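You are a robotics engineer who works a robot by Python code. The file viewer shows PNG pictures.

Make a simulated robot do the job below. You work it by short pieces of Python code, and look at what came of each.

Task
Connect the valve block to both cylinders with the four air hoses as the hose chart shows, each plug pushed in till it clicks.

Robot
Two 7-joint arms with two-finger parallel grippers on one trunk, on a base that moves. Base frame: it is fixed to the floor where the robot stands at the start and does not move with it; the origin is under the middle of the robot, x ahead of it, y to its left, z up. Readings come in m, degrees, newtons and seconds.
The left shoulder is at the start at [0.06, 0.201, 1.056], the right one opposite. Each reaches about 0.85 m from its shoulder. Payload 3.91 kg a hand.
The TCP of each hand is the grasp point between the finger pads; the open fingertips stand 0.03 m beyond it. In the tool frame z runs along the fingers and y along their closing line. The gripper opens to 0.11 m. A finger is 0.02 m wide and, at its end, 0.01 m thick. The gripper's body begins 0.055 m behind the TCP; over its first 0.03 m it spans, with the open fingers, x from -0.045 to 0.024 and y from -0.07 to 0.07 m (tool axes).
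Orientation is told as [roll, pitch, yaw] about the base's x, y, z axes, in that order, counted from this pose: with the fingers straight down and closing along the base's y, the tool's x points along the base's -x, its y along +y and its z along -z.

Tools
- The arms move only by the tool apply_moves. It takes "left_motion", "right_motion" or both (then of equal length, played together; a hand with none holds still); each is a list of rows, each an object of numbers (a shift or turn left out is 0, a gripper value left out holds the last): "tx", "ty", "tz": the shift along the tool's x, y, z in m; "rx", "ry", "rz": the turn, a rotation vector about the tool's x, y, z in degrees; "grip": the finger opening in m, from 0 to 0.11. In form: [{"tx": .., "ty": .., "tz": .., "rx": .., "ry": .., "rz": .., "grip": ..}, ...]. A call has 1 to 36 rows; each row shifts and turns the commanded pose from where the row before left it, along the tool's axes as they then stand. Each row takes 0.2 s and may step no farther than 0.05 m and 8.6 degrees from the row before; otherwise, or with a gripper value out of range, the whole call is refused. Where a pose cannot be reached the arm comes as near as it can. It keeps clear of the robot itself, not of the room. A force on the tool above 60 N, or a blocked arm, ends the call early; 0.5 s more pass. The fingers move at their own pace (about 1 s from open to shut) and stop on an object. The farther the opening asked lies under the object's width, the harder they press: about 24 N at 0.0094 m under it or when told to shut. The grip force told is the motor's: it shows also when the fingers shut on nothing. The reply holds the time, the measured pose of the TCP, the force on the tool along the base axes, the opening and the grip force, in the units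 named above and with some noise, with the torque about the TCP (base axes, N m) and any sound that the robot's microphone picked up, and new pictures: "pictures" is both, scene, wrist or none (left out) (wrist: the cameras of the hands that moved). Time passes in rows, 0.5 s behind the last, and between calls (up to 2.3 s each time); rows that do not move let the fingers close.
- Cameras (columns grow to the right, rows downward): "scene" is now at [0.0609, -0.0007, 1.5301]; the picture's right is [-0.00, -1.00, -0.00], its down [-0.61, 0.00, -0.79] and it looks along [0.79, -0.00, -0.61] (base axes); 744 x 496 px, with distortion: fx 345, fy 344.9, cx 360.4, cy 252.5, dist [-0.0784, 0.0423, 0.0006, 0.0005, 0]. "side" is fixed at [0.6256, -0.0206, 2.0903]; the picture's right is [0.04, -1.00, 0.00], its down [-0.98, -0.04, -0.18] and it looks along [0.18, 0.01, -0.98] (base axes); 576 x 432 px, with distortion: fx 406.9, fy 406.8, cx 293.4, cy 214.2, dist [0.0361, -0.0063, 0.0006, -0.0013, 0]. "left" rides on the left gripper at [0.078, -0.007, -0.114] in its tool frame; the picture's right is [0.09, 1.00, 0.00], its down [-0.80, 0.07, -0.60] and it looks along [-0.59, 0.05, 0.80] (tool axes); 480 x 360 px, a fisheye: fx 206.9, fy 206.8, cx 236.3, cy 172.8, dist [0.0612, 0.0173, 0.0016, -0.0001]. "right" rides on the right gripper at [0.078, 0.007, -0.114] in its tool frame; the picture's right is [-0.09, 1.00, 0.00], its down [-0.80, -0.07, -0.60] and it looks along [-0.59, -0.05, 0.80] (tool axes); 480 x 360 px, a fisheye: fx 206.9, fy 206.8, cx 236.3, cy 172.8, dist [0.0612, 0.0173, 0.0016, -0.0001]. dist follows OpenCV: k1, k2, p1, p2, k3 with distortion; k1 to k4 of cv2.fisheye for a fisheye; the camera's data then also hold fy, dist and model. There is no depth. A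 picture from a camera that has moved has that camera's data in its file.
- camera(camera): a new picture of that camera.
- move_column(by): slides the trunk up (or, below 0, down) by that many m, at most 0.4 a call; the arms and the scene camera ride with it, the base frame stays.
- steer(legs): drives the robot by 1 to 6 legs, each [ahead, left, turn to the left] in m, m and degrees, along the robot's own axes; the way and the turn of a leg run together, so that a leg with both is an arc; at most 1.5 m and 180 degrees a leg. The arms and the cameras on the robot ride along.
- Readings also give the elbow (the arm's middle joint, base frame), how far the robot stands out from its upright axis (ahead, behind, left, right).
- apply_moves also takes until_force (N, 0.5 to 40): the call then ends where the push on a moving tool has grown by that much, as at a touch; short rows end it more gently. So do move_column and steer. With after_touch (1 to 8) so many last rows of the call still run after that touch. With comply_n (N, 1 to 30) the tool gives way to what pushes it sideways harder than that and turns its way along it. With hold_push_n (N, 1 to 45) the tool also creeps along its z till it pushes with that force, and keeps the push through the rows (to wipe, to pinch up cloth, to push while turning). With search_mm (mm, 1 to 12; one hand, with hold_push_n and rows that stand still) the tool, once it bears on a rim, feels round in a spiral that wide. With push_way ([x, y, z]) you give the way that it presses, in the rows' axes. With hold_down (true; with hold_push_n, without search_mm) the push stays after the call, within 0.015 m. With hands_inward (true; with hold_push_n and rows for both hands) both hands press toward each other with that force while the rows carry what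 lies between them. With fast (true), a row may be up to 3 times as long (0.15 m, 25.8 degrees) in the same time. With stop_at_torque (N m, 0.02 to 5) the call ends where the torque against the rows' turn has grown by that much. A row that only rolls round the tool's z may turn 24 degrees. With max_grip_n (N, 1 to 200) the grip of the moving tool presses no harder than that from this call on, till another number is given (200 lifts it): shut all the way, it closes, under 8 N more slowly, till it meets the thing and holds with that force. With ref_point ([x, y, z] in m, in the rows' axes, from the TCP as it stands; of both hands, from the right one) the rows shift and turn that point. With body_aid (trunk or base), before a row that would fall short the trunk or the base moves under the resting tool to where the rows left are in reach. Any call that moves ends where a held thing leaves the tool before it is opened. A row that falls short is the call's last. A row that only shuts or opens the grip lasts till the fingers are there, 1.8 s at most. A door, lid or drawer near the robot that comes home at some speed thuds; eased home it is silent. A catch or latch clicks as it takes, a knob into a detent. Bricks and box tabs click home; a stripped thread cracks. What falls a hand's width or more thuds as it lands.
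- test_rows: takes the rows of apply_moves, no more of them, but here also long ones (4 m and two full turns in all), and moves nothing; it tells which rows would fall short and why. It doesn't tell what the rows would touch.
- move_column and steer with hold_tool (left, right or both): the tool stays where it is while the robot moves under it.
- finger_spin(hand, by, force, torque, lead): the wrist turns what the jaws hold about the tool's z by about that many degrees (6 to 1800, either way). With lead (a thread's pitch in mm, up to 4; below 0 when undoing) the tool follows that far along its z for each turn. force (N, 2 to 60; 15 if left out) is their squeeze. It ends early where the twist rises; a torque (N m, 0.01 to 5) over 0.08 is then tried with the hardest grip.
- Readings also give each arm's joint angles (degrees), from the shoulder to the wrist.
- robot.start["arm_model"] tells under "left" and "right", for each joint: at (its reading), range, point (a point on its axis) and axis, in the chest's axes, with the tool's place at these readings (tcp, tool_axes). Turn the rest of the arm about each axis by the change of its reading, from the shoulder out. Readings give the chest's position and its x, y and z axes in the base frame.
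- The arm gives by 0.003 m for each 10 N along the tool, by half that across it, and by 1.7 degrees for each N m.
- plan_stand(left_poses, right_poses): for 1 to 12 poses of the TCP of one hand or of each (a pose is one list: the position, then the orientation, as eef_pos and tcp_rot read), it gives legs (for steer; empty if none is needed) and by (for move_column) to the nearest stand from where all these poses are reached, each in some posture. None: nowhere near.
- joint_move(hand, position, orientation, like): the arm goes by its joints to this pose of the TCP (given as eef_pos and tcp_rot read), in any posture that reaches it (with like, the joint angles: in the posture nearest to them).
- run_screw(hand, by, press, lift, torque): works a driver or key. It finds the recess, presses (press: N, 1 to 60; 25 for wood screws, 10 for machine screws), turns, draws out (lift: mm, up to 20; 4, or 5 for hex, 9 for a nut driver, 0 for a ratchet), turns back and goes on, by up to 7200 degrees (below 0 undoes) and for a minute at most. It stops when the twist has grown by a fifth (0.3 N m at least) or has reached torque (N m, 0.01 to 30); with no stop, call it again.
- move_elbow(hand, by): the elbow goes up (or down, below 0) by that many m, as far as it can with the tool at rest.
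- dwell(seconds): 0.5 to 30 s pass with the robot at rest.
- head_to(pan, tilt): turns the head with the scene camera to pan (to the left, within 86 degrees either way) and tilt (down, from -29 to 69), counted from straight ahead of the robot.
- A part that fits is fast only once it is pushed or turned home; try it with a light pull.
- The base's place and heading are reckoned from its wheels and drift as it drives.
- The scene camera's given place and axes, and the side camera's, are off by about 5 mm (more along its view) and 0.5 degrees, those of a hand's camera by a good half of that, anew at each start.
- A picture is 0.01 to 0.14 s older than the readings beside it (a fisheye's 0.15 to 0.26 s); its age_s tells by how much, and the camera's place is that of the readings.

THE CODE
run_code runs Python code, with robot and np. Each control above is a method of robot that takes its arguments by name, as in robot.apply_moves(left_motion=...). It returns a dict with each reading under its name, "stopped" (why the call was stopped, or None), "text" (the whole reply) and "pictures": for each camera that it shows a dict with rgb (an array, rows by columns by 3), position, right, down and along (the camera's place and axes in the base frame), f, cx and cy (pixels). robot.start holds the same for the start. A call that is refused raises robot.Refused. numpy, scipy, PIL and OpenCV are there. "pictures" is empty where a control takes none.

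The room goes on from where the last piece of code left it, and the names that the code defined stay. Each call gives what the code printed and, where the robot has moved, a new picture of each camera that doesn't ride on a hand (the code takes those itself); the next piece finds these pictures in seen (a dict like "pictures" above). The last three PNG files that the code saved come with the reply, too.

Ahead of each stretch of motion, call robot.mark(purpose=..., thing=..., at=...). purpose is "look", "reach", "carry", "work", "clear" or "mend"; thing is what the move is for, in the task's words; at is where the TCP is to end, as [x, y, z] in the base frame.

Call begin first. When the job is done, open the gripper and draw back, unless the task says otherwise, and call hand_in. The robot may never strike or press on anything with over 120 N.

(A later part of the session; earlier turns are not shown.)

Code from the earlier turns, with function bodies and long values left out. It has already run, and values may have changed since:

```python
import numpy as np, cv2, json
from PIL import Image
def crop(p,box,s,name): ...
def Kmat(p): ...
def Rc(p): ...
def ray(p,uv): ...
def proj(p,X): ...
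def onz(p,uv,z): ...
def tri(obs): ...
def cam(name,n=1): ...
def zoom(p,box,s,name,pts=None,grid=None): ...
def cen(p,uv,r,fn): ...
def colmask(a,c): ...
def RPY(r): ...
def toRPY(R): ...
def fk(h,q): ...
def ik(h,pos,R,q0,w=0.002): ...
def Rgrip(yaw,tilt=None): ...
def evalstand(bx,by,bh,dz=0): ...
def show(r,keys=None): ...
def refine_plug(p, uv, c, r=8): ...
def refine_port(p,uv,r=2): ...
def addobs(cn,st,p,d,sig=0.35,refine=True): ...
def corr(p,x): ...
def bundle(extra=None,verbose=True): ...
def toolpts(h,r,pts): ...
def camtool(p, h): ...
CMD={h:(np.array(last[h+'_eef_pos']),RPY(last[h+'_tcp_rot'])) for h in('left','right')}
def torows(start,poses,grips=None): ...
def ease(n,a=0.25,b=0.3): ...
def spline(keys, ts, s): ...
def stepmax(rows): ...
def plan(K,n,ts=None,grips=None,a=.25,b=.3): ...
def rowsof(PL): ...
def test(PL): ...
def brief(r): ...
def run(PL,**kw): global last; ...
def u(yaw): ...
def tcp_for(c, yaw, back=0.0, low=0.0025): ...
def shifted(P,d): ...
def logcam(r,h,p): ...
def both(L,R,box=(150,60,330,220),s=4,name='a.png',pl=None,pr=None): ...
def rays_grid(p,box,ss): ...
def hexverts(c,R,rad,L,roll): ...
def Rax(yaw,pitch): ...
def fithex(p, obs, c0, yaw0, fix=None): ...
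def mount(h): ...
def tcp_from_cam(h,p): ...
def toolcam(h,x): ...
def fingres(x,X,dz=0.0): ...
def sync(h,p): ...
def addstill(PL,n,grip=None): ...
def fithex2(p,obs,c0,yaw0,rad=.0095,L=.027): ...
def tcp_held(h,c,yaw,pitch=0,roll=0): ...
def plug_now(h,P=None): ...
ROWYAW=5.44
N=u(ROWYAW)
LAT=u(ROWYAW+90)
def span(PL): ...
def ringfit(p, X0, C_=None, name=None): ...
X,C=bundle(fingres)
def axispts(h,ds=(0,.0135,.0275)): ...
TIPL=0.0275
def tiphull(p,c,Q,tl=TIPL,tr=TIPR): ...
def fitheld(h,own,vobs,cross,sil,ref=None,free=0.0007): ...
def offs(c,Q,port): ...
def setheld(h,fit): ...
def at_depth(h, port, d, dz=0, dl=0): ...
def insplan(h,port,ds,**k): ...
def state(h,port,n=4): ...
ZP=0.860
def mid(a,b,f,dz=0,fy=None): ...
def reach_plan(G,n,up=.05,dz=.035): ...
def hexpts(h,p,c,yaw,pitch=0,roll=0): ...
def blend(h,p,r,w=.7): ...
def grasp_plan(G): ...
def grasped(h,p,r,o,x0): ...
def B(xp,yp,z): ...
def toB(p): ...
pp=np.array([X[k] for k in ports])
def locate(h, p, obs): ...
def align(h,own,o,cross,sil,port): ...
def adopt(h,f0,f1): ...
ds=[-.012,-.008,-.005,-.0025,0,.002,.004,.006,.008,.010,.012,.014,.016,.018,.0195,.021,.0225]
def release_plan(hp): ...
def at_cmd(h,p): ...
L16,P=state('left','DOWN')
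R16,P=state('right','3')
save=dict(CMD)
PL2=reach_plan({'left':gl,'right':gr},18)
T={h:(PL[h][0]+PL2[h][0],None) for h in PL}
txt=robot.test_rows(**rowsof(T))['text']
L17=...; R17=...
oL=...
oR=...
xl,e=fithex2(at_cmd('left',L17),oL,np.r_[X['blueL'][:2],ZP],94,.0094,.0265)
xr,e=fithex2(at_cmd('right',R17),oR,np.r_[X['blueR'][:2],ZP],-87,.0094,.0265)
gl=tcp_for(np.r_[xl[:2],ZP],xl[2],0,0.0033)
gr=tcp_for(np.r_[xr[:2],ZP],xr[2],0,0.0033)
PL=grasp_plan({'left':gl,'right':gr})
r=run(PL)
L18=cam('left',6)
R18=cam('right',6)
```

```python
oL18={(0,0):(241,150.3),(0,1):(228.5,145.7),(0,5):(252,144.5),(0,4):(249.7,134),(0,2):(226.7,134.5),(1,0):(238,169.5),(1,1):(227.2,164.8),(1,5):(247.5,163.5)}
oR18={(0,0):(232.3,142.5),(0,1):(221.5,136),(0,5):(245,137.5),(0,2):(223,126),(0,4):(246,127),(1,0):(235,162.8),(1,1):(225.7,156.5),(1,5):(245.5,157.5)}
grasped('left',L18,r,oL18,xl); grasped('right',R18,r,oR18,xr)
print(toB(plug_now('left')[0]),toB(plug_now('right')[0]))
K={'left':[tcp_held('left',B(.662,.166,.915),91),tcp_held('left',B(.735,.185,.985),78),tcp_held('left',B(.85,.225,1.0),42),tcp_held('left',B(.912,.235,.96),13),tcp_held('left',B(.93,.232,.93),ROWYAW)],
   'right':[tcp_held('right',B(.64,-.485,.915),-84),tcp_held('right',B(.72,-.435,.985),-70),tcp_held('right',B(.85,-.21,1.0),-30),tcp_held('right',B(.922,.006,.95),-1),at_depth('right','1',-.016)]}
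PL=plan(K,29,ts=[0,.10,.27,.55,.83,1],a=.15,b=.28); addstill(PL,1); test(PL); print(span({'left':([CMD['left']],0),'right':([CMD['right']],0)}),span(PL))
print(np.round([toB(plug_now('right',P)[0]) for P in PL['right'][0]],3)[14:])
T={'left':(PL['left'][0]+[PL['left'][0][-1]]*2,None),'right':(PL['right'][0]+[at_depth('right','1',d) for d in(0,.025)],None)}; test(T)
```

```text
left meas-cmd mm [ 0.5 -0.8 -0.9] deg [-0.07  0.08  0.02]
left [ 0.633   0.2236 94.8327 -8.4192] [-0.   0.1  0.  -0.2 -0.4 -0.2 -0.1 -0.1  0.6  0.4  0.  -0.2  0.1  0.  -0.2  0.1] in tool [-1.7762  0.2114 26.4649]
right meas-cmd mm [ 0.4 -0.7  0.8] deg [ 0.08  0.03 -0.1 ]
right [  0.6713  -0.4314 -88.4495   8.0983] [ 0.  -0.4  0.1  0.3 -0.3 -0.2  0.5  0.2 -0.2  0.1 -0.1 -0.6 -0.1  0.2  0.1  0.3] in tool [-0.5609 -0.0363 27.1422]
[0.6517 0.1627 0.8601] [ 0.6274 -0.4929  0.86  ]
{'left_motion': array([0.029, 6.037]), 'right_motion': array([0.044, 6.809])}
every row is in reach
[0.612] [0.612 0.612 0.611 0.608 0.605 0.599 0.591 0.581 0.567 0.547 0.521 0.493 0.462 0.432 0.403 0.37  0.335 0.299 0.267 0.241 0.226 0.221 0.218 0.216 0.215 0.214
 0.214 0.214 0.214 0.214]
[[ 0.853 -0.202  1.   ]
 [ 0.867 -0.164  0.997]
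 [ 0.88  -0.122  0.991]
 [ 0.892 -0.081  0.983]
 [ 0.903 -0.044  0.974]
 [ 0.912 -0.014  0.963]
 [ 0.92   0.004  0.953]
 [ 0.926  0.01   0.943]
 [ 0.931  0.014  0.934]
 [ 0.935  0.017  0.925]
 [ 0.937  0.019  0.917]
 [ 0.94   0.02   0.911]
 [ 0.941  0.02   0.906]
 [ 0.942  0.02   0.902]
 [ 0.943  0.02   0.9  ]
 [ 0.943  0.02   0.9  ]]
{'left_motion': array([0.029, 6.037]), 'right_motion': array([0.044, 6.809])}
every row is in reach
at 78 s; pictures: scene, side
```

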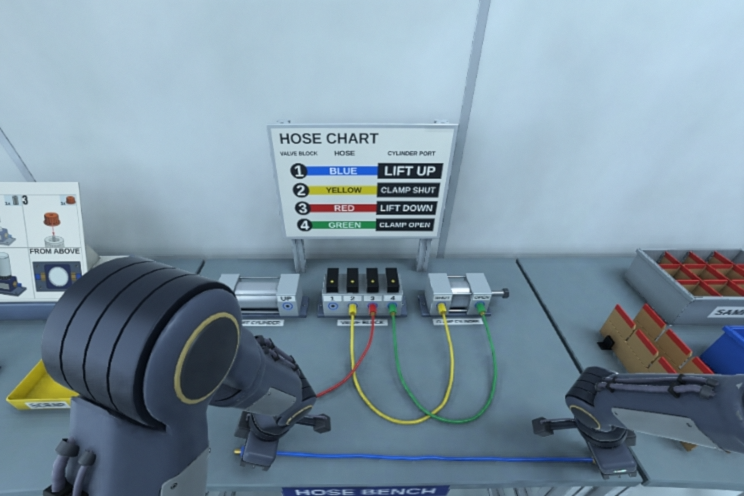

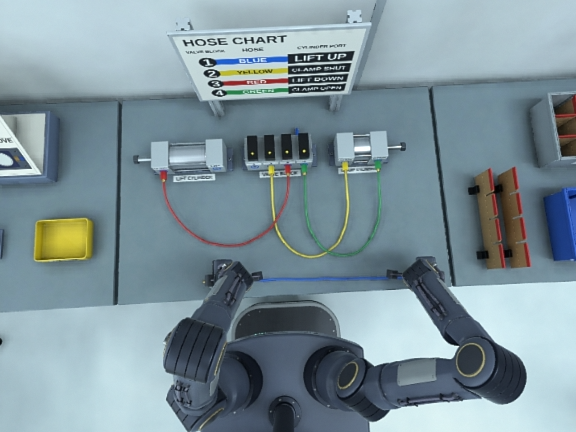

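```python
robot.mark(purpose='carry',thing='blue hose to valve port 1',at=K['right'][-1][0].tolist())
r=run(PL)
L19=cam('left',8); R19=cam('right',8); logcam(r,'left',L19); logcam(r,'right',R19)
both(L19,R19,(215,120,260,190),14,'a.png')
both(L19,R19,(0,0,480,260),2,'b.png',proj(corr(L19,C['left']),pp),proj(corr(R19,C['right']),pp))
a=proj(corr(L19,C['left']),[X['1']])[0].astype(int); print(a)
zoom(L19,(max(a[0]-35,0),a[1]-35,max(a[0]-35,0)+55,a[1]+15),14,'c.png',None,5)
```

```text
t 85.1 stopped None
left [0.892  0.3172 0.9533] [0.1, -25.2, 5.4] err mm [ 0.9 -0.5  0.1] F [0.0, 0.4, -0.8] M [-0.01, 0.01, 0.01] open 0.0178 24.0 q [0.7, 35.4, -5.1, 88.4, -26.5, 31.4, 11.2]
right [0.9269 0.1081 0.9236] [-0.1, -24.9, 5.3] err mm [ 2.4 -0.1 -1.2] F [0.5, -1.0, -0.1] M [0.01, -0.02, -0.03] open 0.0178 24.3 q [-11.2, 66.6, 35.0, 68.2, -76.2, 60.7, 66.1]
  | left joints allow a turn about the tool's z of: [210.0, -220.0]
  | right joints allow a turn about the tool's z of: [110.0, -230.0]
left cam in tool (reading) [  78.455    -7.634  -115.2892]  (cmd) [  78.1632   -8.1956 -114.657 ] [-29.422  -26.8375  81.8918] [-29.614  -27.0216  81.8866]
right cam in tool (reading) [  80.4733    5.1029 -114.0963]  (cmd) [  78.7421    5.2767 -112.0843] [-27.6213 -30.3559  91.4066] [-27.4395 -30.4763  91.4774]
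[ 65 147]
at 85 s; pictures: scene, side, a.png, b.png, c.png
```

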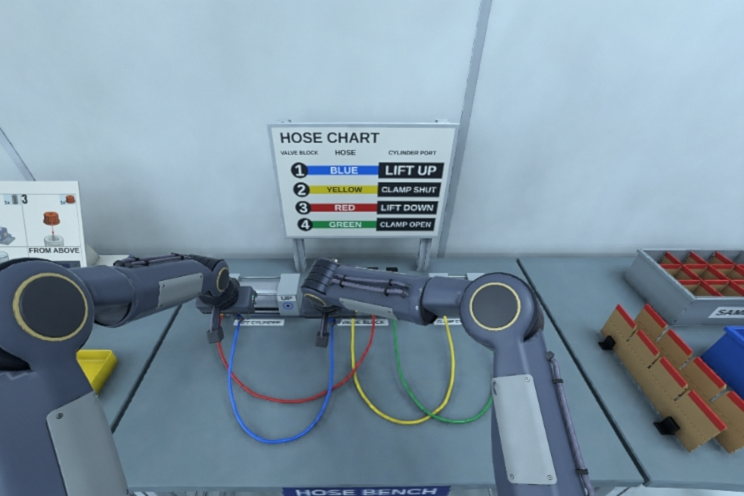

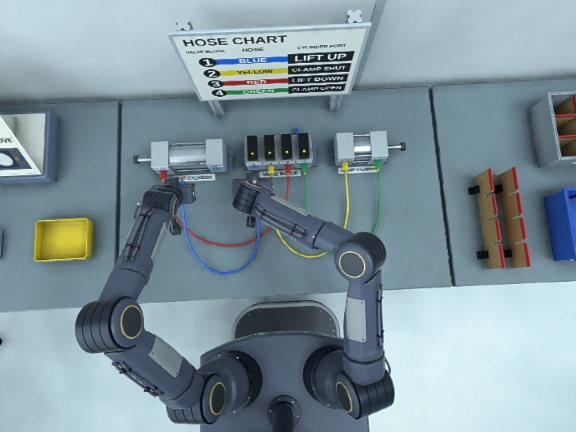

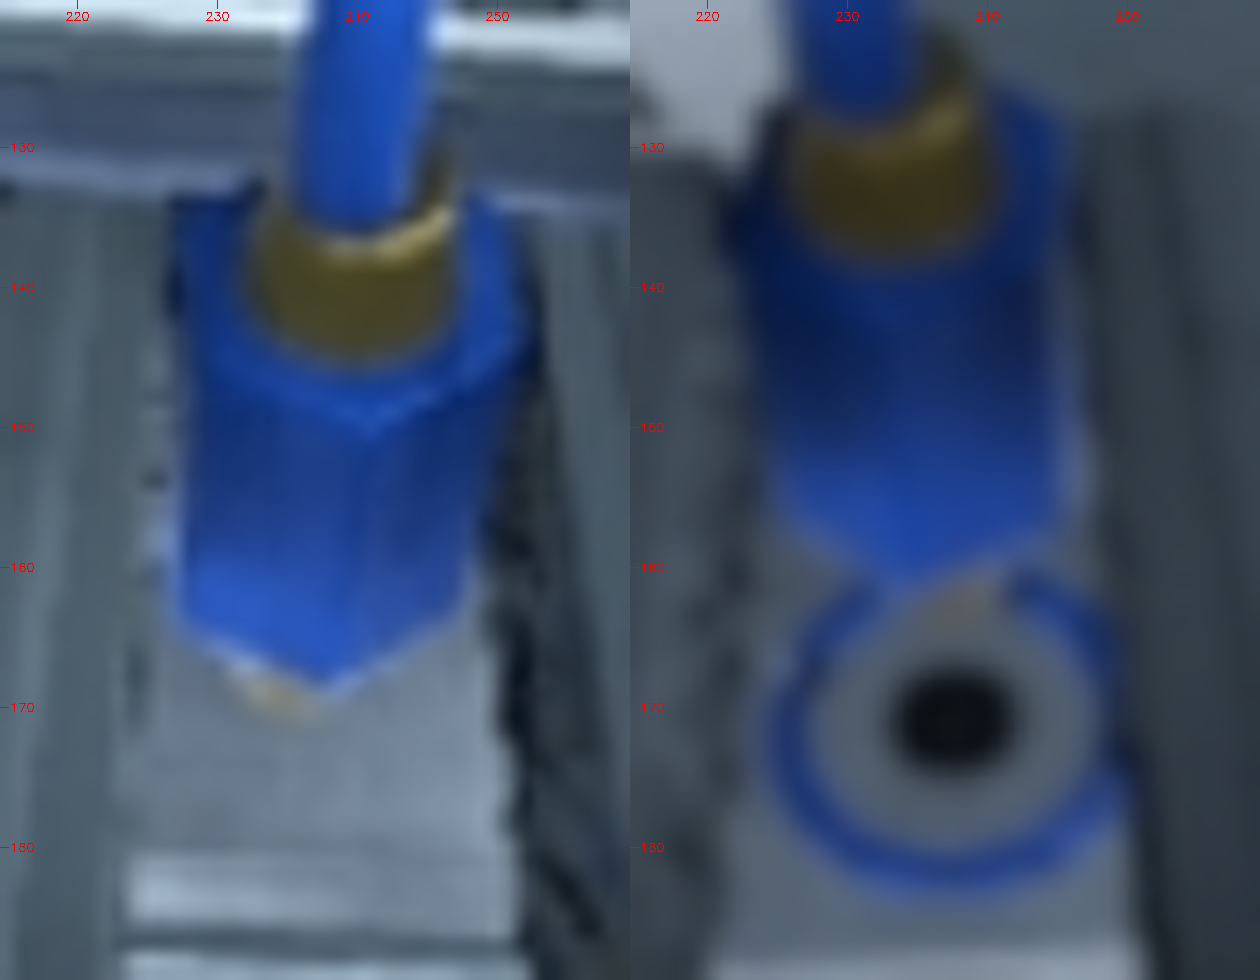

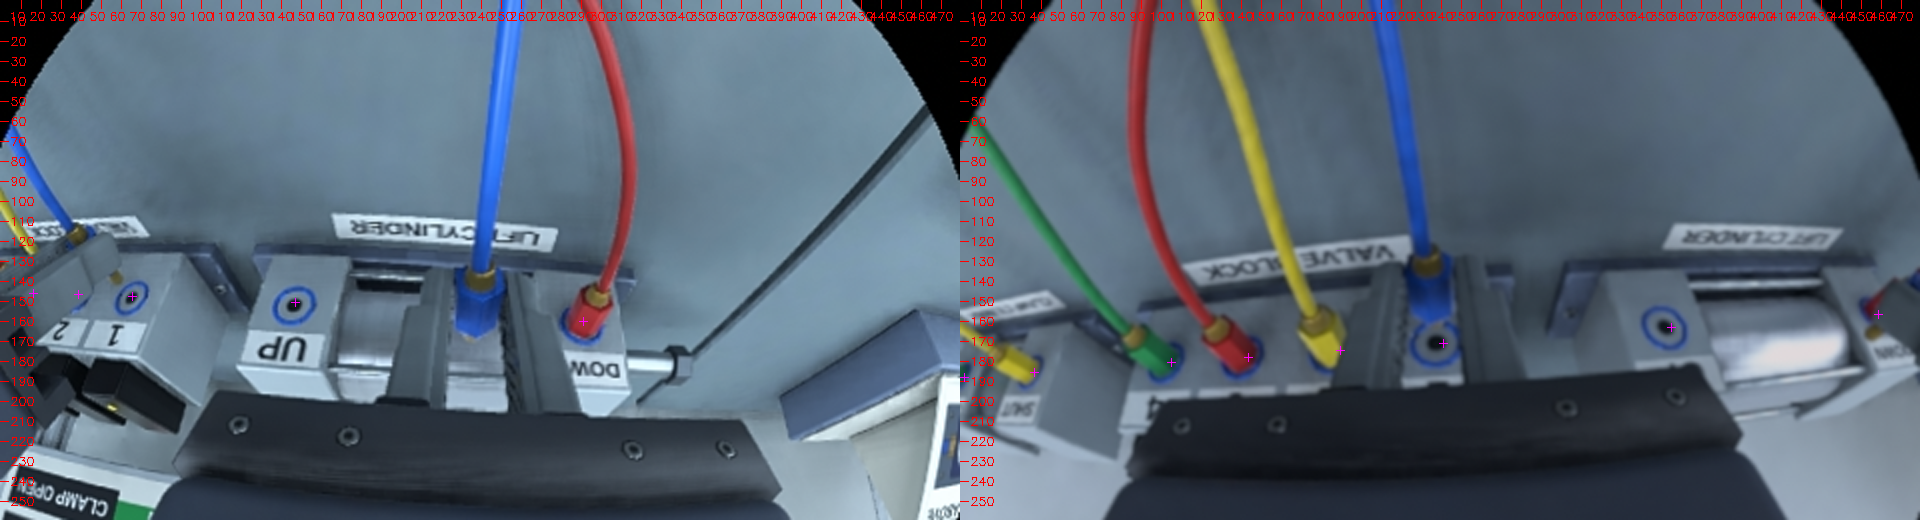

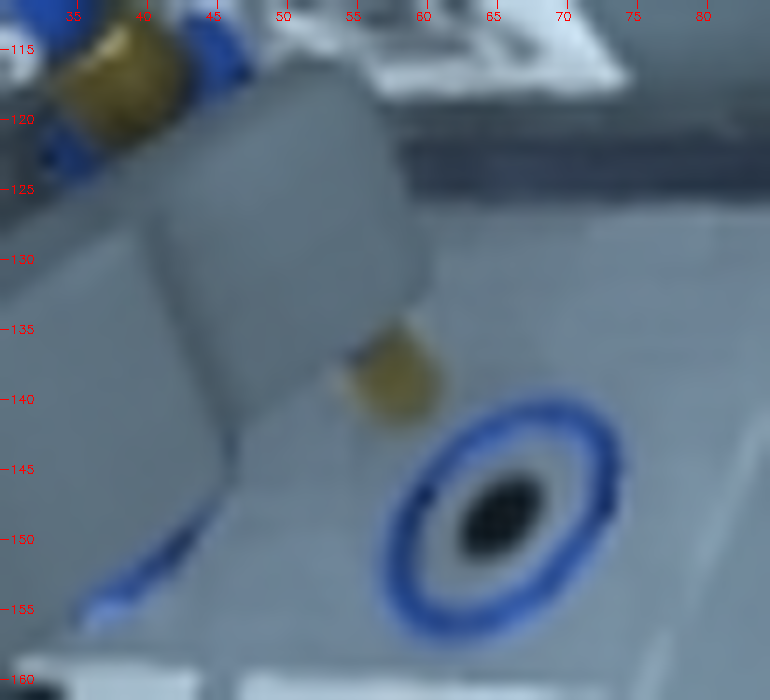

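```python
Lp=locate('left',L19,{'1':refine_port(L19,(65.3,148.4),3),'UP':refine_port(L19,(146.5,152),5)})
Rp=locate('right',R19,{'1':refine_port(R19,(237.6,171),6),'UP':refine_port(R19,(351.7,163.3),5)})
oR={(0,0):(232.3,142.5),(0,1):(221.3,136),(0,5):(245,137.5),(0,4):(245.7,127.3),(1,0):(234.3,162.7),(1,1):(225.2,156.3),(1,5):(245.3,157.3)}
sR=[(61.3,138.7),(60.6,141),(58.3,142.4),(55.8,141.3),(54.2,139),(59.8,136)]
fr0,fr=align('right',Rp,oR,Lp,sR,'1')
```

```text
left cam shift [-0.5  0.2 -0.9] [-0.01  0.08  0.03] res px [-0.    0.09  0.02 -0.15]
right cam shift [-0.2  2.6  0.4] [ 0.09 -0.02  0.17] res px [ 0.12  0.02  0.04 -0.01]
right prior tip-port: ahead -15.7 left 1.1 up -0.8 mm; yaw -0.0 pitch 0.1
right shift mm [-0.4786 -0.0758  0.2947] yaw,pitch,roll [-1.1629 -0.9265  8.5902] res [-0.3 -0.4  0.6  0.6 -1.   0.1 -0.  -0.1  0.6 -1.3  0.4  0.3 -0.1  0.9 -0.3 -0.2  0.4 -1.2 -0.2]
  own   tip-port: ahead -16.2 left 0.4 up -1.0 mm; yaw -1.2 pitch -0.8
right shift mm [ 0.6011 -0.0873 -0.4685] yaw,pitch,roll [-0.9912 -0.6212  8.8356] res [-0.3 -0.5  0.8  0.6 -1.2  0.1 -0.1  0.2  0.8 -1.4  0.8  0.2 -0.1  0.9  0.2  0.2  0.5  0.5 -0.4  0.8  0.4 -0.2 -0.3 -1.  -0.1]
  cross tip-port: ahead -15.1 left 0.5 up -1.6 mm; yaw -1.0 pitch -0.5
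at 85 s; pictures: none, as the robot has not moved
```

```python
adopt('right',fr0,fr)
ds2=ds[:-1]+[.0222,.0232,.0232]
PL=insplan('right','1',ds2,dz=-.0004)
robot.mark(purpose='work',thing='blue plug into valve port 1',at=PL['right'][0][-1][0].tolist())
r=run(PL,until_force=27)
R20,P=state('right','1'); L20=cam('left',4)
Image.fromarray(np.hstack([zoom(R20,(195,110,285,200),8,None,None,10),zoom(L20,(25,105,97,177),10,None,None,10)])).save('a.png')
```

```text
t 89.0 stopped None
left [0.8909 0.3172 0.954 ] [0.2, -25.1, 5.3] err mm [-0.2 -0.5  0.8] F [-0.4, 0.8, -0.1] M [0.02, -0.02, 0.0] open 0.0178 23.9 q [0.8, 35.7, -5.0, 88.0, -26.4, 31.6, 11.0]
right [0.955  0.1118 0.9256] [-0.5, -24.0, 6.3] err mm [-8.3 -0.2  1.1] F [-22.7, -6.4, 2.8] M [-0.13, 0.41, -0.18] open 0.0178 24.2 q [-11.5, 71.0, 36.9, 57.6, -74.8, 63.5, 57.5]
  | right joints allow a turn about the tool's z of: [120.0, -230.0]
  | heard: snap
right tip-port: ahead 14.3 left -0.3 up -0.4 mm; yaw -0.1 pitch -1.3
at 89 s; pictures: scene, side, a.png
```

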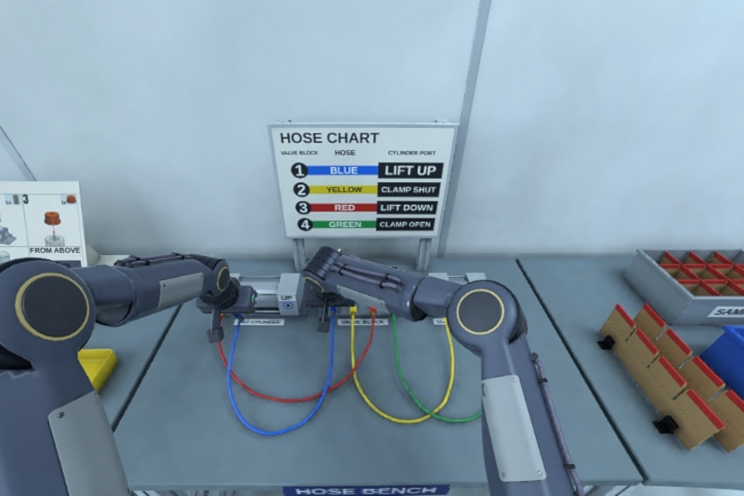

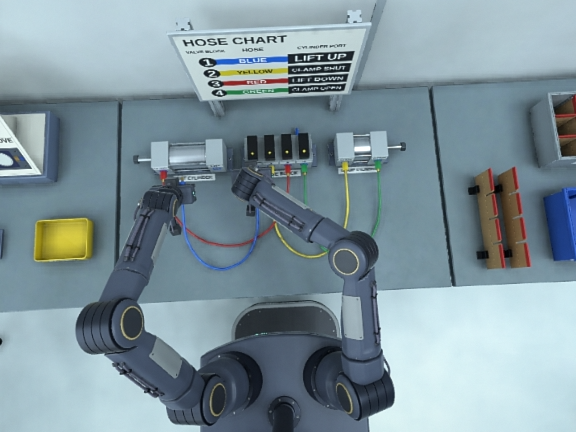

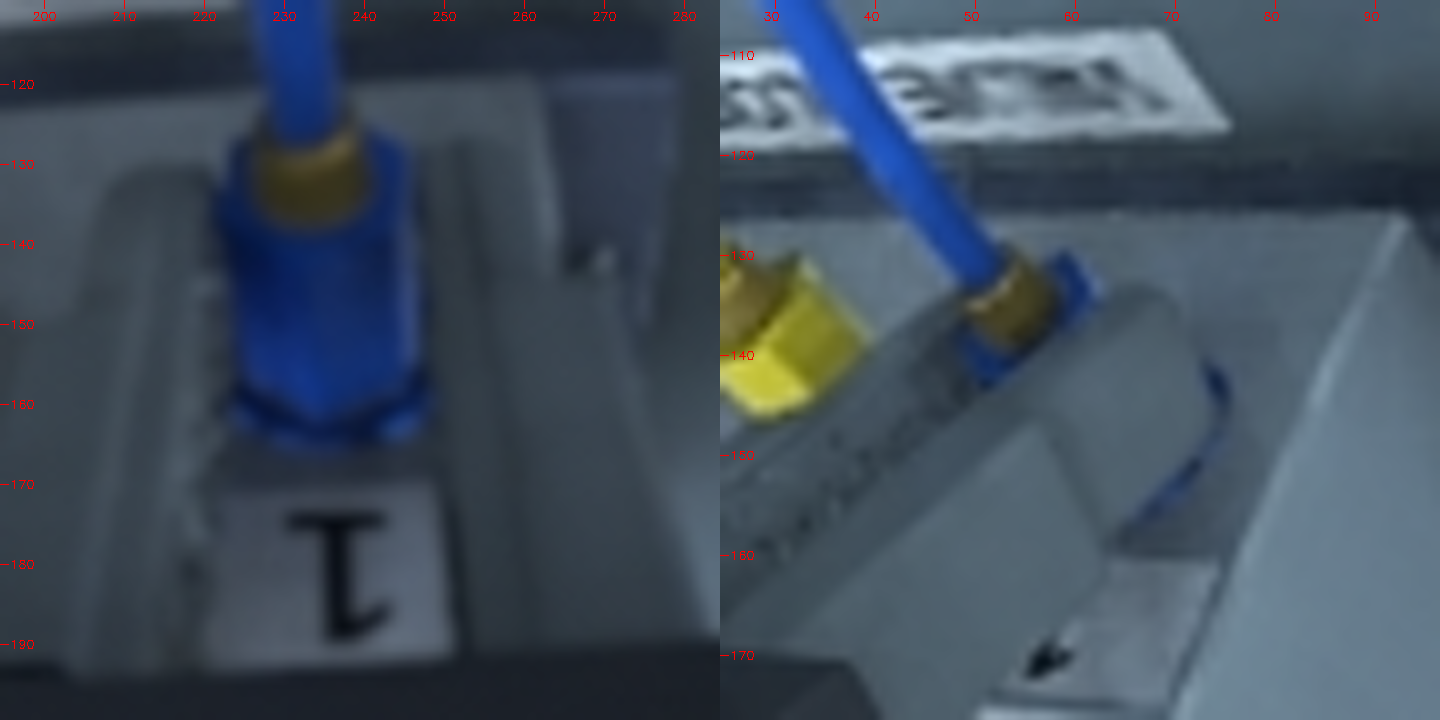

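```python
PL=insplan('right','1',[.019,.015,.012,.0105,.0105,.0105,.0105],dz=-.0004,dl=-.0003)
robot.mark(purpose='work',thing='light pull on the blue plug in port 1',at=PL['right'][0][-1][0].tolist())
r=run(PL)
R21,P=state('right','1'); both(R20,R21,(195,110,285,200),8,'a.png')
# next: right lets go and draws back to the right; left comes in to LIFT UP
PLa=release_plan({'right':('1',.0142,-.0004)})
save=dict(CMD); CMD['right']=PLa['right'][0][-1]
park=(B(.76,-.27,1.06),Rgrip(ROWYAW,18))
KR=[(B(.90,-.03,.99),Rgrip(ROWYAW,24)),(B(.83,-.15,1.035),Rgrip(ROWYAW,21)),park]
KL=[tcp_held('left',B(.932,.222,.929),ROWYAW),tcp_held('left',B(.937,.165,.918),ROWYAW),at_depth('left','UP',-.016)]
PLb=plan({'left':KL,'right':KR},13,ts=[0,.25,.6,1],a=.15,b=.35,grips={'right':np.linspace(.04,.07,13)}); addstill(PLb,1)
print(np.round([toB(a[0]-b[0])[1] for a,b in zip(PLb['left'][0],PLb['right'][0])],3))
CMD.update(save)
test({'right':(PLa['right'][0]+PLb['right'][0],None),'left':([CMD['left']]*6+PLb['left'][0],None)})
```

```text
t 90.5 stopped None
left [0.8918 0.3182 0.9533] [0.1, -25.1, 5.4] err mm [0.7 0.5 0.1] F [-0.7, 0.0, -0.3] M [0.02, -0.06, 0.0] open 0.0178 23.9 q [0.6, 35.2, -5.2, 88.6, -26.5, 31.3, 11.2]
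right [0.9537 0.1124 0.9253] [-0.1, -25.7, 6.3] err mm [3.  1.9 0.8] F [5.0, 1.5, -0.7] M [0.0, -0.1, 0.04] open 0.0178 23.8 q [-11.1, 69.5, 36.1, 61.0, -76.2, 61.2, 60.2]
  | right joints allow a turn about the tool's z of: [110.0, -230.0]
right tip-port: ahead 13.2 left 0.2 up -1.3 mm; yaw 0.2 pitch 0.2
[0.216 0.228 0.244 0.262 0.279 0.297 0.317 0.338 0.36  0.377 0.391 0.4   0.404 0.404]
{'right_motion': array([0.044, 0.912]), 'left_motion': array([0.02 , 0.013])}
every row is in reach
at 91 s; pictures: scene, side, a.png
```

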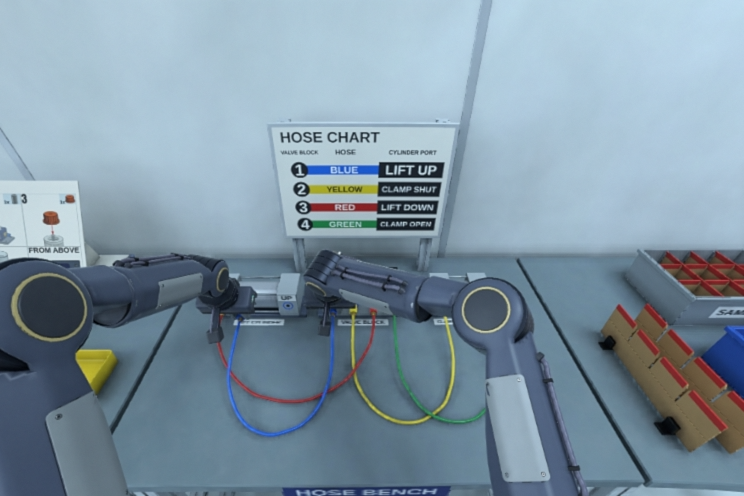

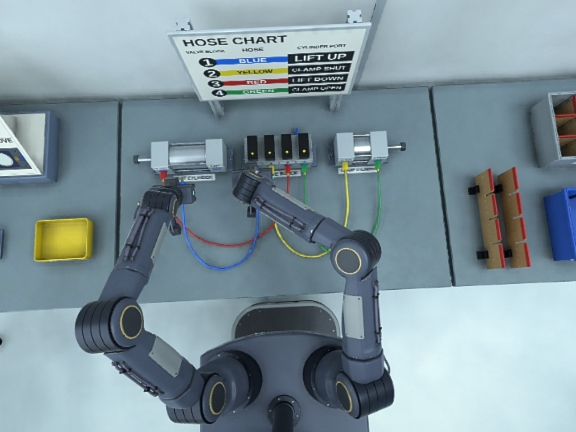

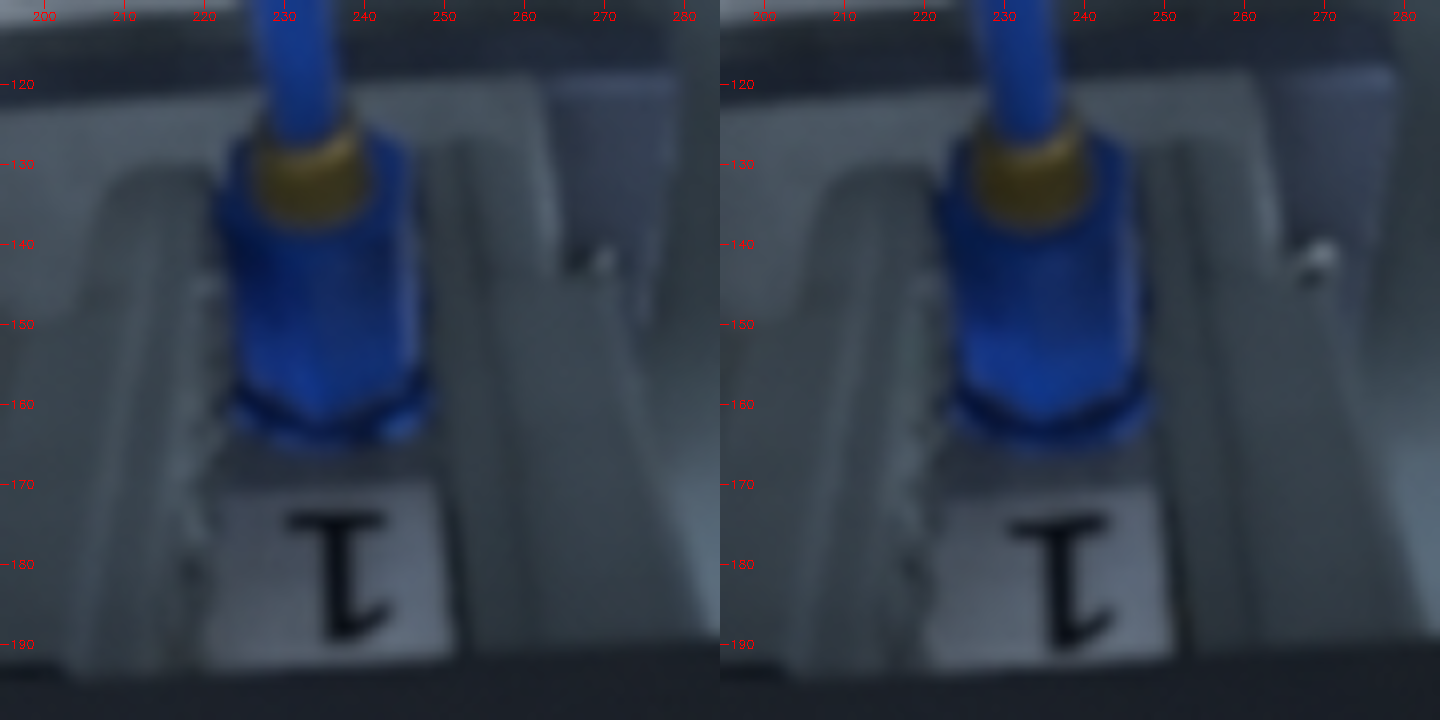

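```python
save=dict(CMD); CMD['right']=PLa['right'][0][-1]
park=(B(.70,-.42,1.10),Rgrip(ROWYAW,12))
KR=[(B(.895,-.05,1.0),Rgrip(ROWYAW,23)),(B(.81,-.22,1.06),Rgrip(ROWYAW,18)),park]
PLb=plan({'left':KL,'right':KR},17,ts=[0,.22,.58,1],a=.15,b=.35,grips={'right':np.linspace(.04,.08,17)}); addstill(PLb,1)
CMD.update(save)
T={'right':(PLa['right'][0]+PLb['right'][0],None),'left':([CMD['left']]*6+PLb['left'][0],None)}
txt=robot.test_rows(**rowsof(T))['text']; sm=[stepmax(v) for v in rowsof(T).values()]; print(txt,sm)
if 'every row is in reach' in txt and max(s[0] for s in sm)<.05:
    robot.mark(purpose='clear',thing='blue plug in valve port 1',at=PLa['right'][0][-1][0].tolist())
    r=run(PLa)
    robot.mark(purpose='carry',thing='blue hose end to LIFT UP',at=KL[-1][0].tolist())
    r=run(PLb)
    L22=cam('left',8); logcam(r,'left',L22)
    zoom(L22,(215,120,260,190),14,'a.png',None,10)
    zoom(L22,(0,0,480,260),3,'b.png',proj(corr(L22,C['left']),pp),20)
```

```text
every row is in reach [(np.float64(0.04397490600741563), np.float64(1.0997460832387065)), (np.float64(0.01512437520715081), np.float64(0.009445685748864167))]
t 92.6 stopped None
left [0.8917 0.3181 0.9533] [0.1, -25.1, 5.4] err mm [0.6 0.4 0.1] F [0.0, -0.2, -0.3] M [-0.02, 0.0, 0.03] open 0.0178 23.7 q [0.7, 35.3, -5.1, 88.5, -26.5, 31.3, 11.2]
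right [0.9423 0.1078 0.9529] [-0.2, -25.3, 6.3] err mm [ 0.8 -2.   1.3] F [-0.5, 0.3, -0.2] M [-0.03, -0.02, 0.01] open 0.0399 0.1 q [-11.5, 66.0, 36.8, 63.1, -74.2, 63.4, 60.0]
  | right joints allow a turn about the tool's z of: [110.0, -230.0]
t 97.7 stopped None
left [0.9131 0.2233 0.9222] [0.2, -25.1, 5.3] err mm [ 0.5  1.5 -1.5] F [0.2, -0.7, 0.0] M [-0.01, -0.01, -0.02] open 0.0178 23.9 q [-12.8, 44.1, -11.0, 87.3, -29.6, 28.2, 25.8]
right [ 0.7369 -0.3525  1.1001] [0.0, -12.0, 5.6] err mm [ 0.2 -0.8  0.1] F [0.4, 0.0, 0.3] M [0.01, 0.0, 0.0] open 0.0796 0.1 q [64.6, -2.8, 45.7, 100.1, -13.9, 64.2, -16.9]
  | left joints allow a turn about the tool's z of: [220.0, -210.0]
  | right joints allow a turn about the tool's z of: [240.0, -150.0]
left cam in tool (reading) [  78.3055   -7.3719 -115.1112]  (cmd) [  78.6286   -6.0075 -113.2612] [-29.4124 -26.9993  81.8141] [-29.595  -27.0672  81.9672]
at 98 s; pictures: scene, side, a.png, b.png
```

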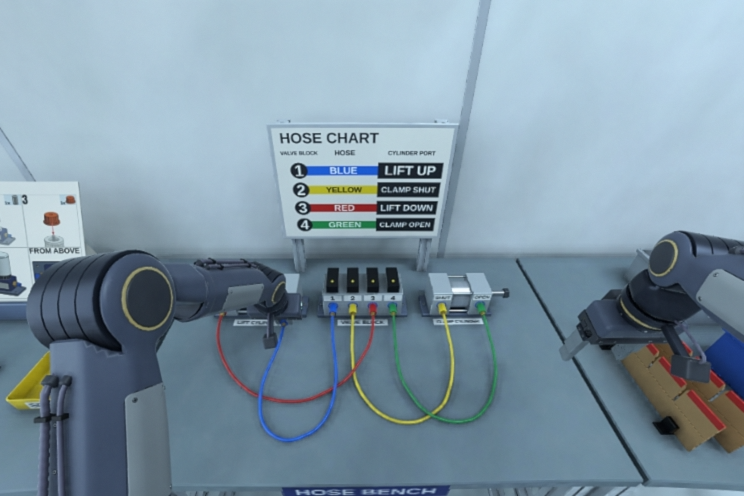

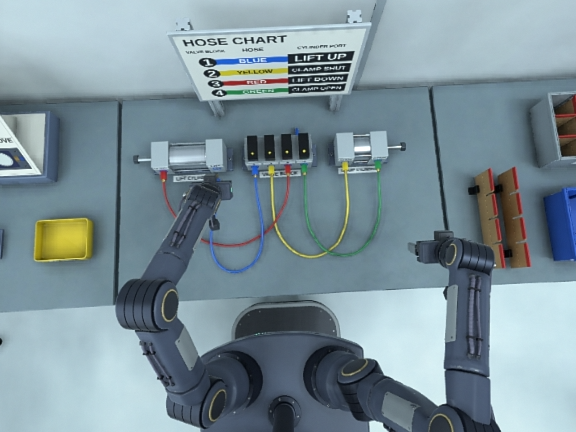

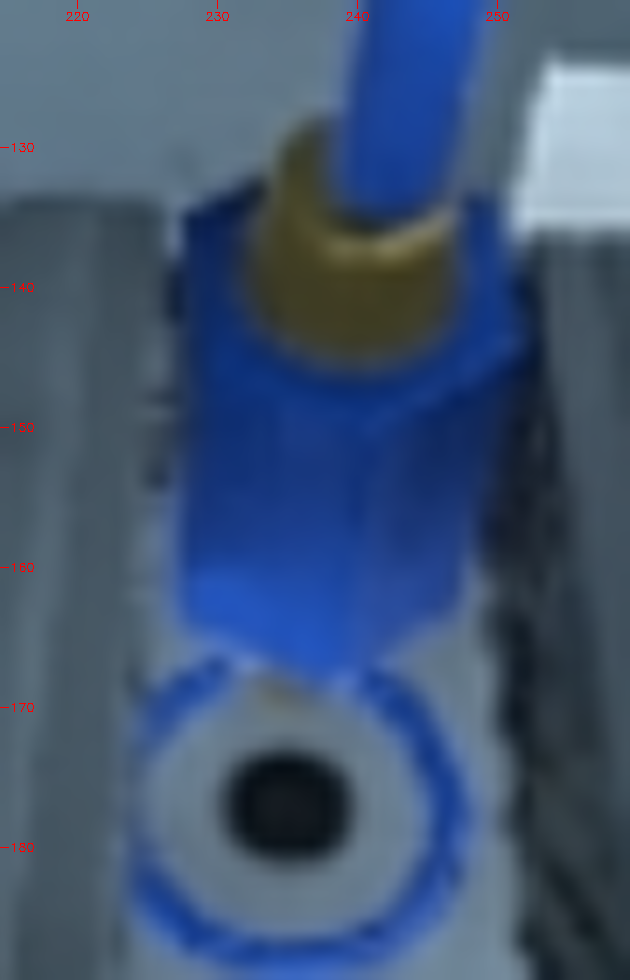

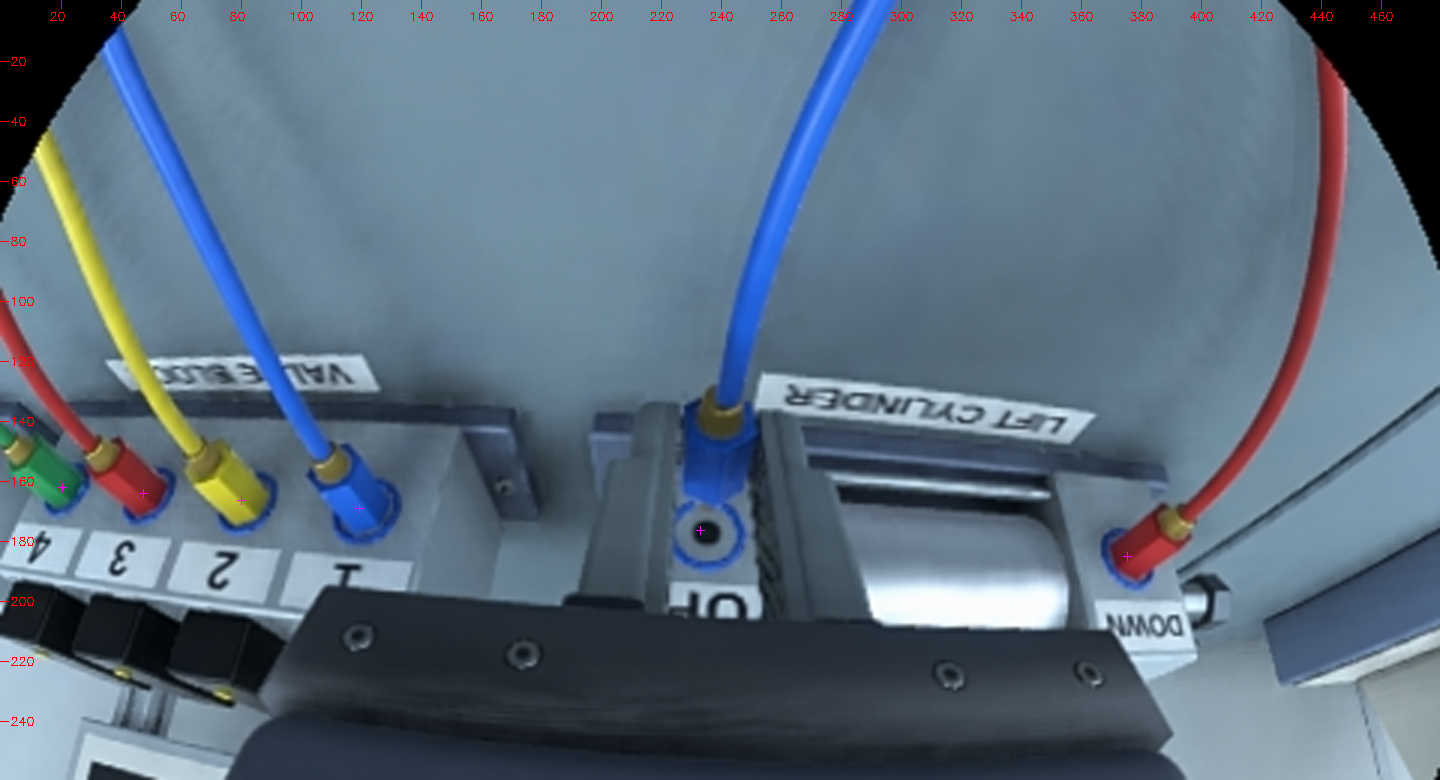

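```python
Lp=locate('left',L22,{'UP':refine_port(L22,(235,177.2),6)})
oL={(0,0):(241,150.3),(0,1):(228.5,145.7),(0,5):(252,144.5),(0,4):(249.8,134),(0,2):(227.3,134.8),(1,0):(238.2,169.4),(1,1):(227.5,164.8),(1,5):(247.5,163.3)}
fl0,fl=align('left',Lp,oL,None,None,'UP')
d=fl0[0]+TIPL*fl0[1][:,0]-X['UP']
if abs(d@LAT)<.003 and abs(d[2])<.003:
    adopt('left',fl0,fl)
    PL=insplan('left','UP',ds2,dz=-.0005)
    robot.mark(purpose='work',thing='blue plug into LIFT UP port',at=PL['left'][0][-1][0].tolist())
    r=run(PL,until_force=27)
    L23,P=state('left','UP'); zoom(L23,(195,110,285,200),8,'a.png',None,10)
```

```text
left cam shift [ 0.  -1.5 -0.4] [-0.05  0.02 -0.09] res px [-0.09 -0.03]
left prior tip-port: ahead -15.9 left -0.9 up -0.9 mm; yaw -0.2 pitch 0.1
left shift mm [-0.381   0.0123  0.3263] yaw,pitch,roll [ 0.5967 -0.6692 -8.4051] res [ 0.3  0.3  0.5 -0.3 -0.7 -0.3 -0.2 -0.1  0.5  0.4 -0.1 -0.5  0.1 -0.1 -0.4  0.4 -0.3  0.   0.4  0.6 -0.1]
  own   tip-port: ahead -16.3 left -0.6 up -1.0 mm; yaw 0.4 pitch -0.6
t 101.7 stopped None
left [0.9456 0.2256 0.9234] [0.2, -24.2, 5.4] err mm [-6.2  0.1  0.5] F [-17.2, -0.2, 2.9] M [0.01, 0.22, 0.0] open 0.0178 23.9 q [-10.0, 48.9, -8.1, 77.1, -27.4, 34.0, 21.9]
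right [ 0.737  -0.352   1.1001] [0.0, -12.1, 5.6] err mm [ 0.3 -0.3  0.1] F [0.4, 0.0, -0.1] M [-0.01, 0.01, -0.01] open 0.0796 0.0 q [64.4, -2.6, 45.8, 100.2, -14.2, 64.2, -16.5]
  | left joints allow a turn about the tool's z of: [210.0, -200.0]
  | heard: snap
left tip-port: ahead 16.7 left 1.3 up 0.0 mm; yaw 0.4 pitch -1.1
at 102 s; pictures: scene, side, a.png
```

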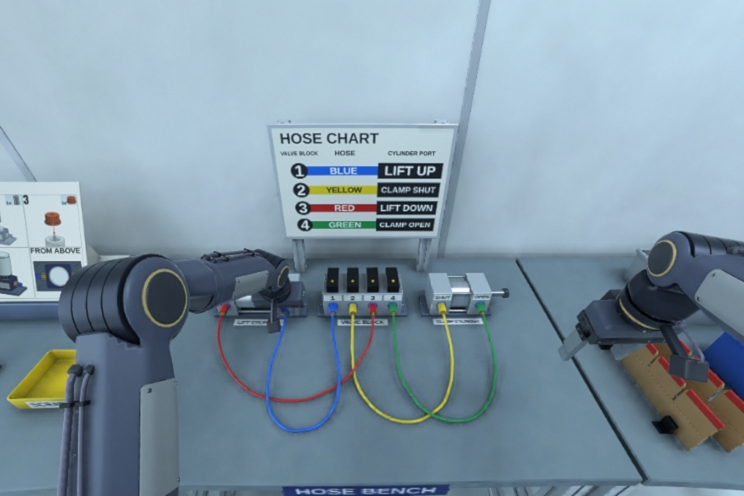

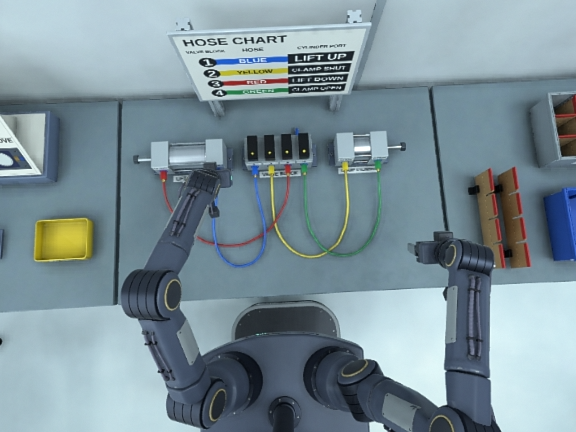

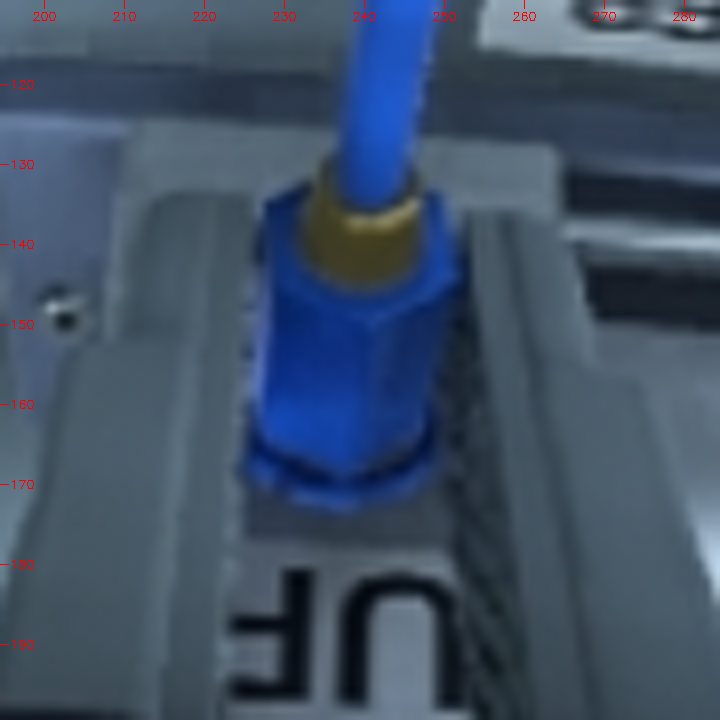

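```python
PL=insplan('left','UP',[.020,.0165,.014,.0128,.0128,.0128,.0128],dz=-.0005)
robot.mark(purpose='work',thing='light pull on the blue plug in LIFT UP',at=PL['left'][0][-1][0].tolist())
r=run(PL)
L24,P=state('left','UP'); both(L23,L24,(195,110,285,200),8,'a.png')
if np.array(r['left_wrist_force'])@N>3.5:
    PLa=release_plan({'left':('UP',.0163,-.0005)})
    save=dict(CMD); CMD['left']=PLa['left'][0][-1]
    park=(B(.72,.34,1.10),Rgrip(ROWYAW,12))
    PLb=plan({'left':[(B(.87,.19,1.02),Rgrip(ROWYAW,21)),park]},11,ts=[0,.35,1],a=.05,b=.4,grips={'left':np.linspace(.04,.08,11)}); CMD.update(save)
    T={'left':(PLa['left'][0]+PLb['left'][0],list(PLa['left'][1])+list(PLb['left'][1]))}
    txt=robot.test_rows(**rowsof(T))['text']; sm=[stepmax(v) for v in rowsof(T).values()]; print(txt,sm)
    if 'every row is in reach' in txt and sm[0][0]<.05:
        robot.mark(purpose='clear',thing='blue plug in LIFT UP',at=park[0].tolist())
        r=run(T)
        S9=cam('scene',6); D9=cam('side',6)
        zoom(S9,(195,115,515,445),4,'b.png'); zoom(D9,(130,120,410,280),5,'c.png')
```

```text
t 103.2 stopped None
left [0.9455 0.2248 0.9239] [0.2, -25.3, 5.3] err mm [4.1 0.3 1. ] F [8.5, 1.0, -4.8] M [-0.02, -0.04, -0.01] open 0.0178 23.5 q [-10.6, 47.9, -8.8, 79.2, -28.0, 31.7, 22.8]
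right [ 0.7392 -0.3512  1.1003] [0.0, -12.0, 5.5] err mm [2.5 0.5 0.3] F [-0.8, -0.2, -0.3] M [0.0, 0.02, 0.02] open 0.0796 0.0 q [64.6, -3.1, 45.5, 100.4, -13.7, 64.1, -17.1]
  | left joints allow a turn about the tool's z of: [220.0, -210.0]
left tip-port: ahead 17.4 left 1.4 up 0.1 mm; yaw 0.3 pitch -0.1
every row is in reach [(np.float64(0.03963475699472982), np.float64(1.566334719575983))]
t 107.4 stopped None
left [0.686  0.4078 1.1003] [0.2, -11.9, 5.5] err mm [1.5 1.1 0.3] F [0.0, 0.2, 0.3] M [-0.02, 0.0, 0.0] open 0.0797 0.0 q [3.9, 0.9, -11.1, 97.7, -17.4, 65.1, -11.9]
right [ 0.7377 -0.3517  1.1007] [-0.1, -12.0, 5.6] err mm [1.  0.  0.7] F [0.7, -0.7, 0.0] M [0.03, -0.02, 0.01] open 0.0796 0.0 q [64.4, -2.6, 45.8, 100.2, -14.2, 64.2, -16.5]
  | left joints allow a turn about the tool's z of: [160.0, -180.0]
at 107 s; pictures: scene, side, a.png, b.png, c.png
```

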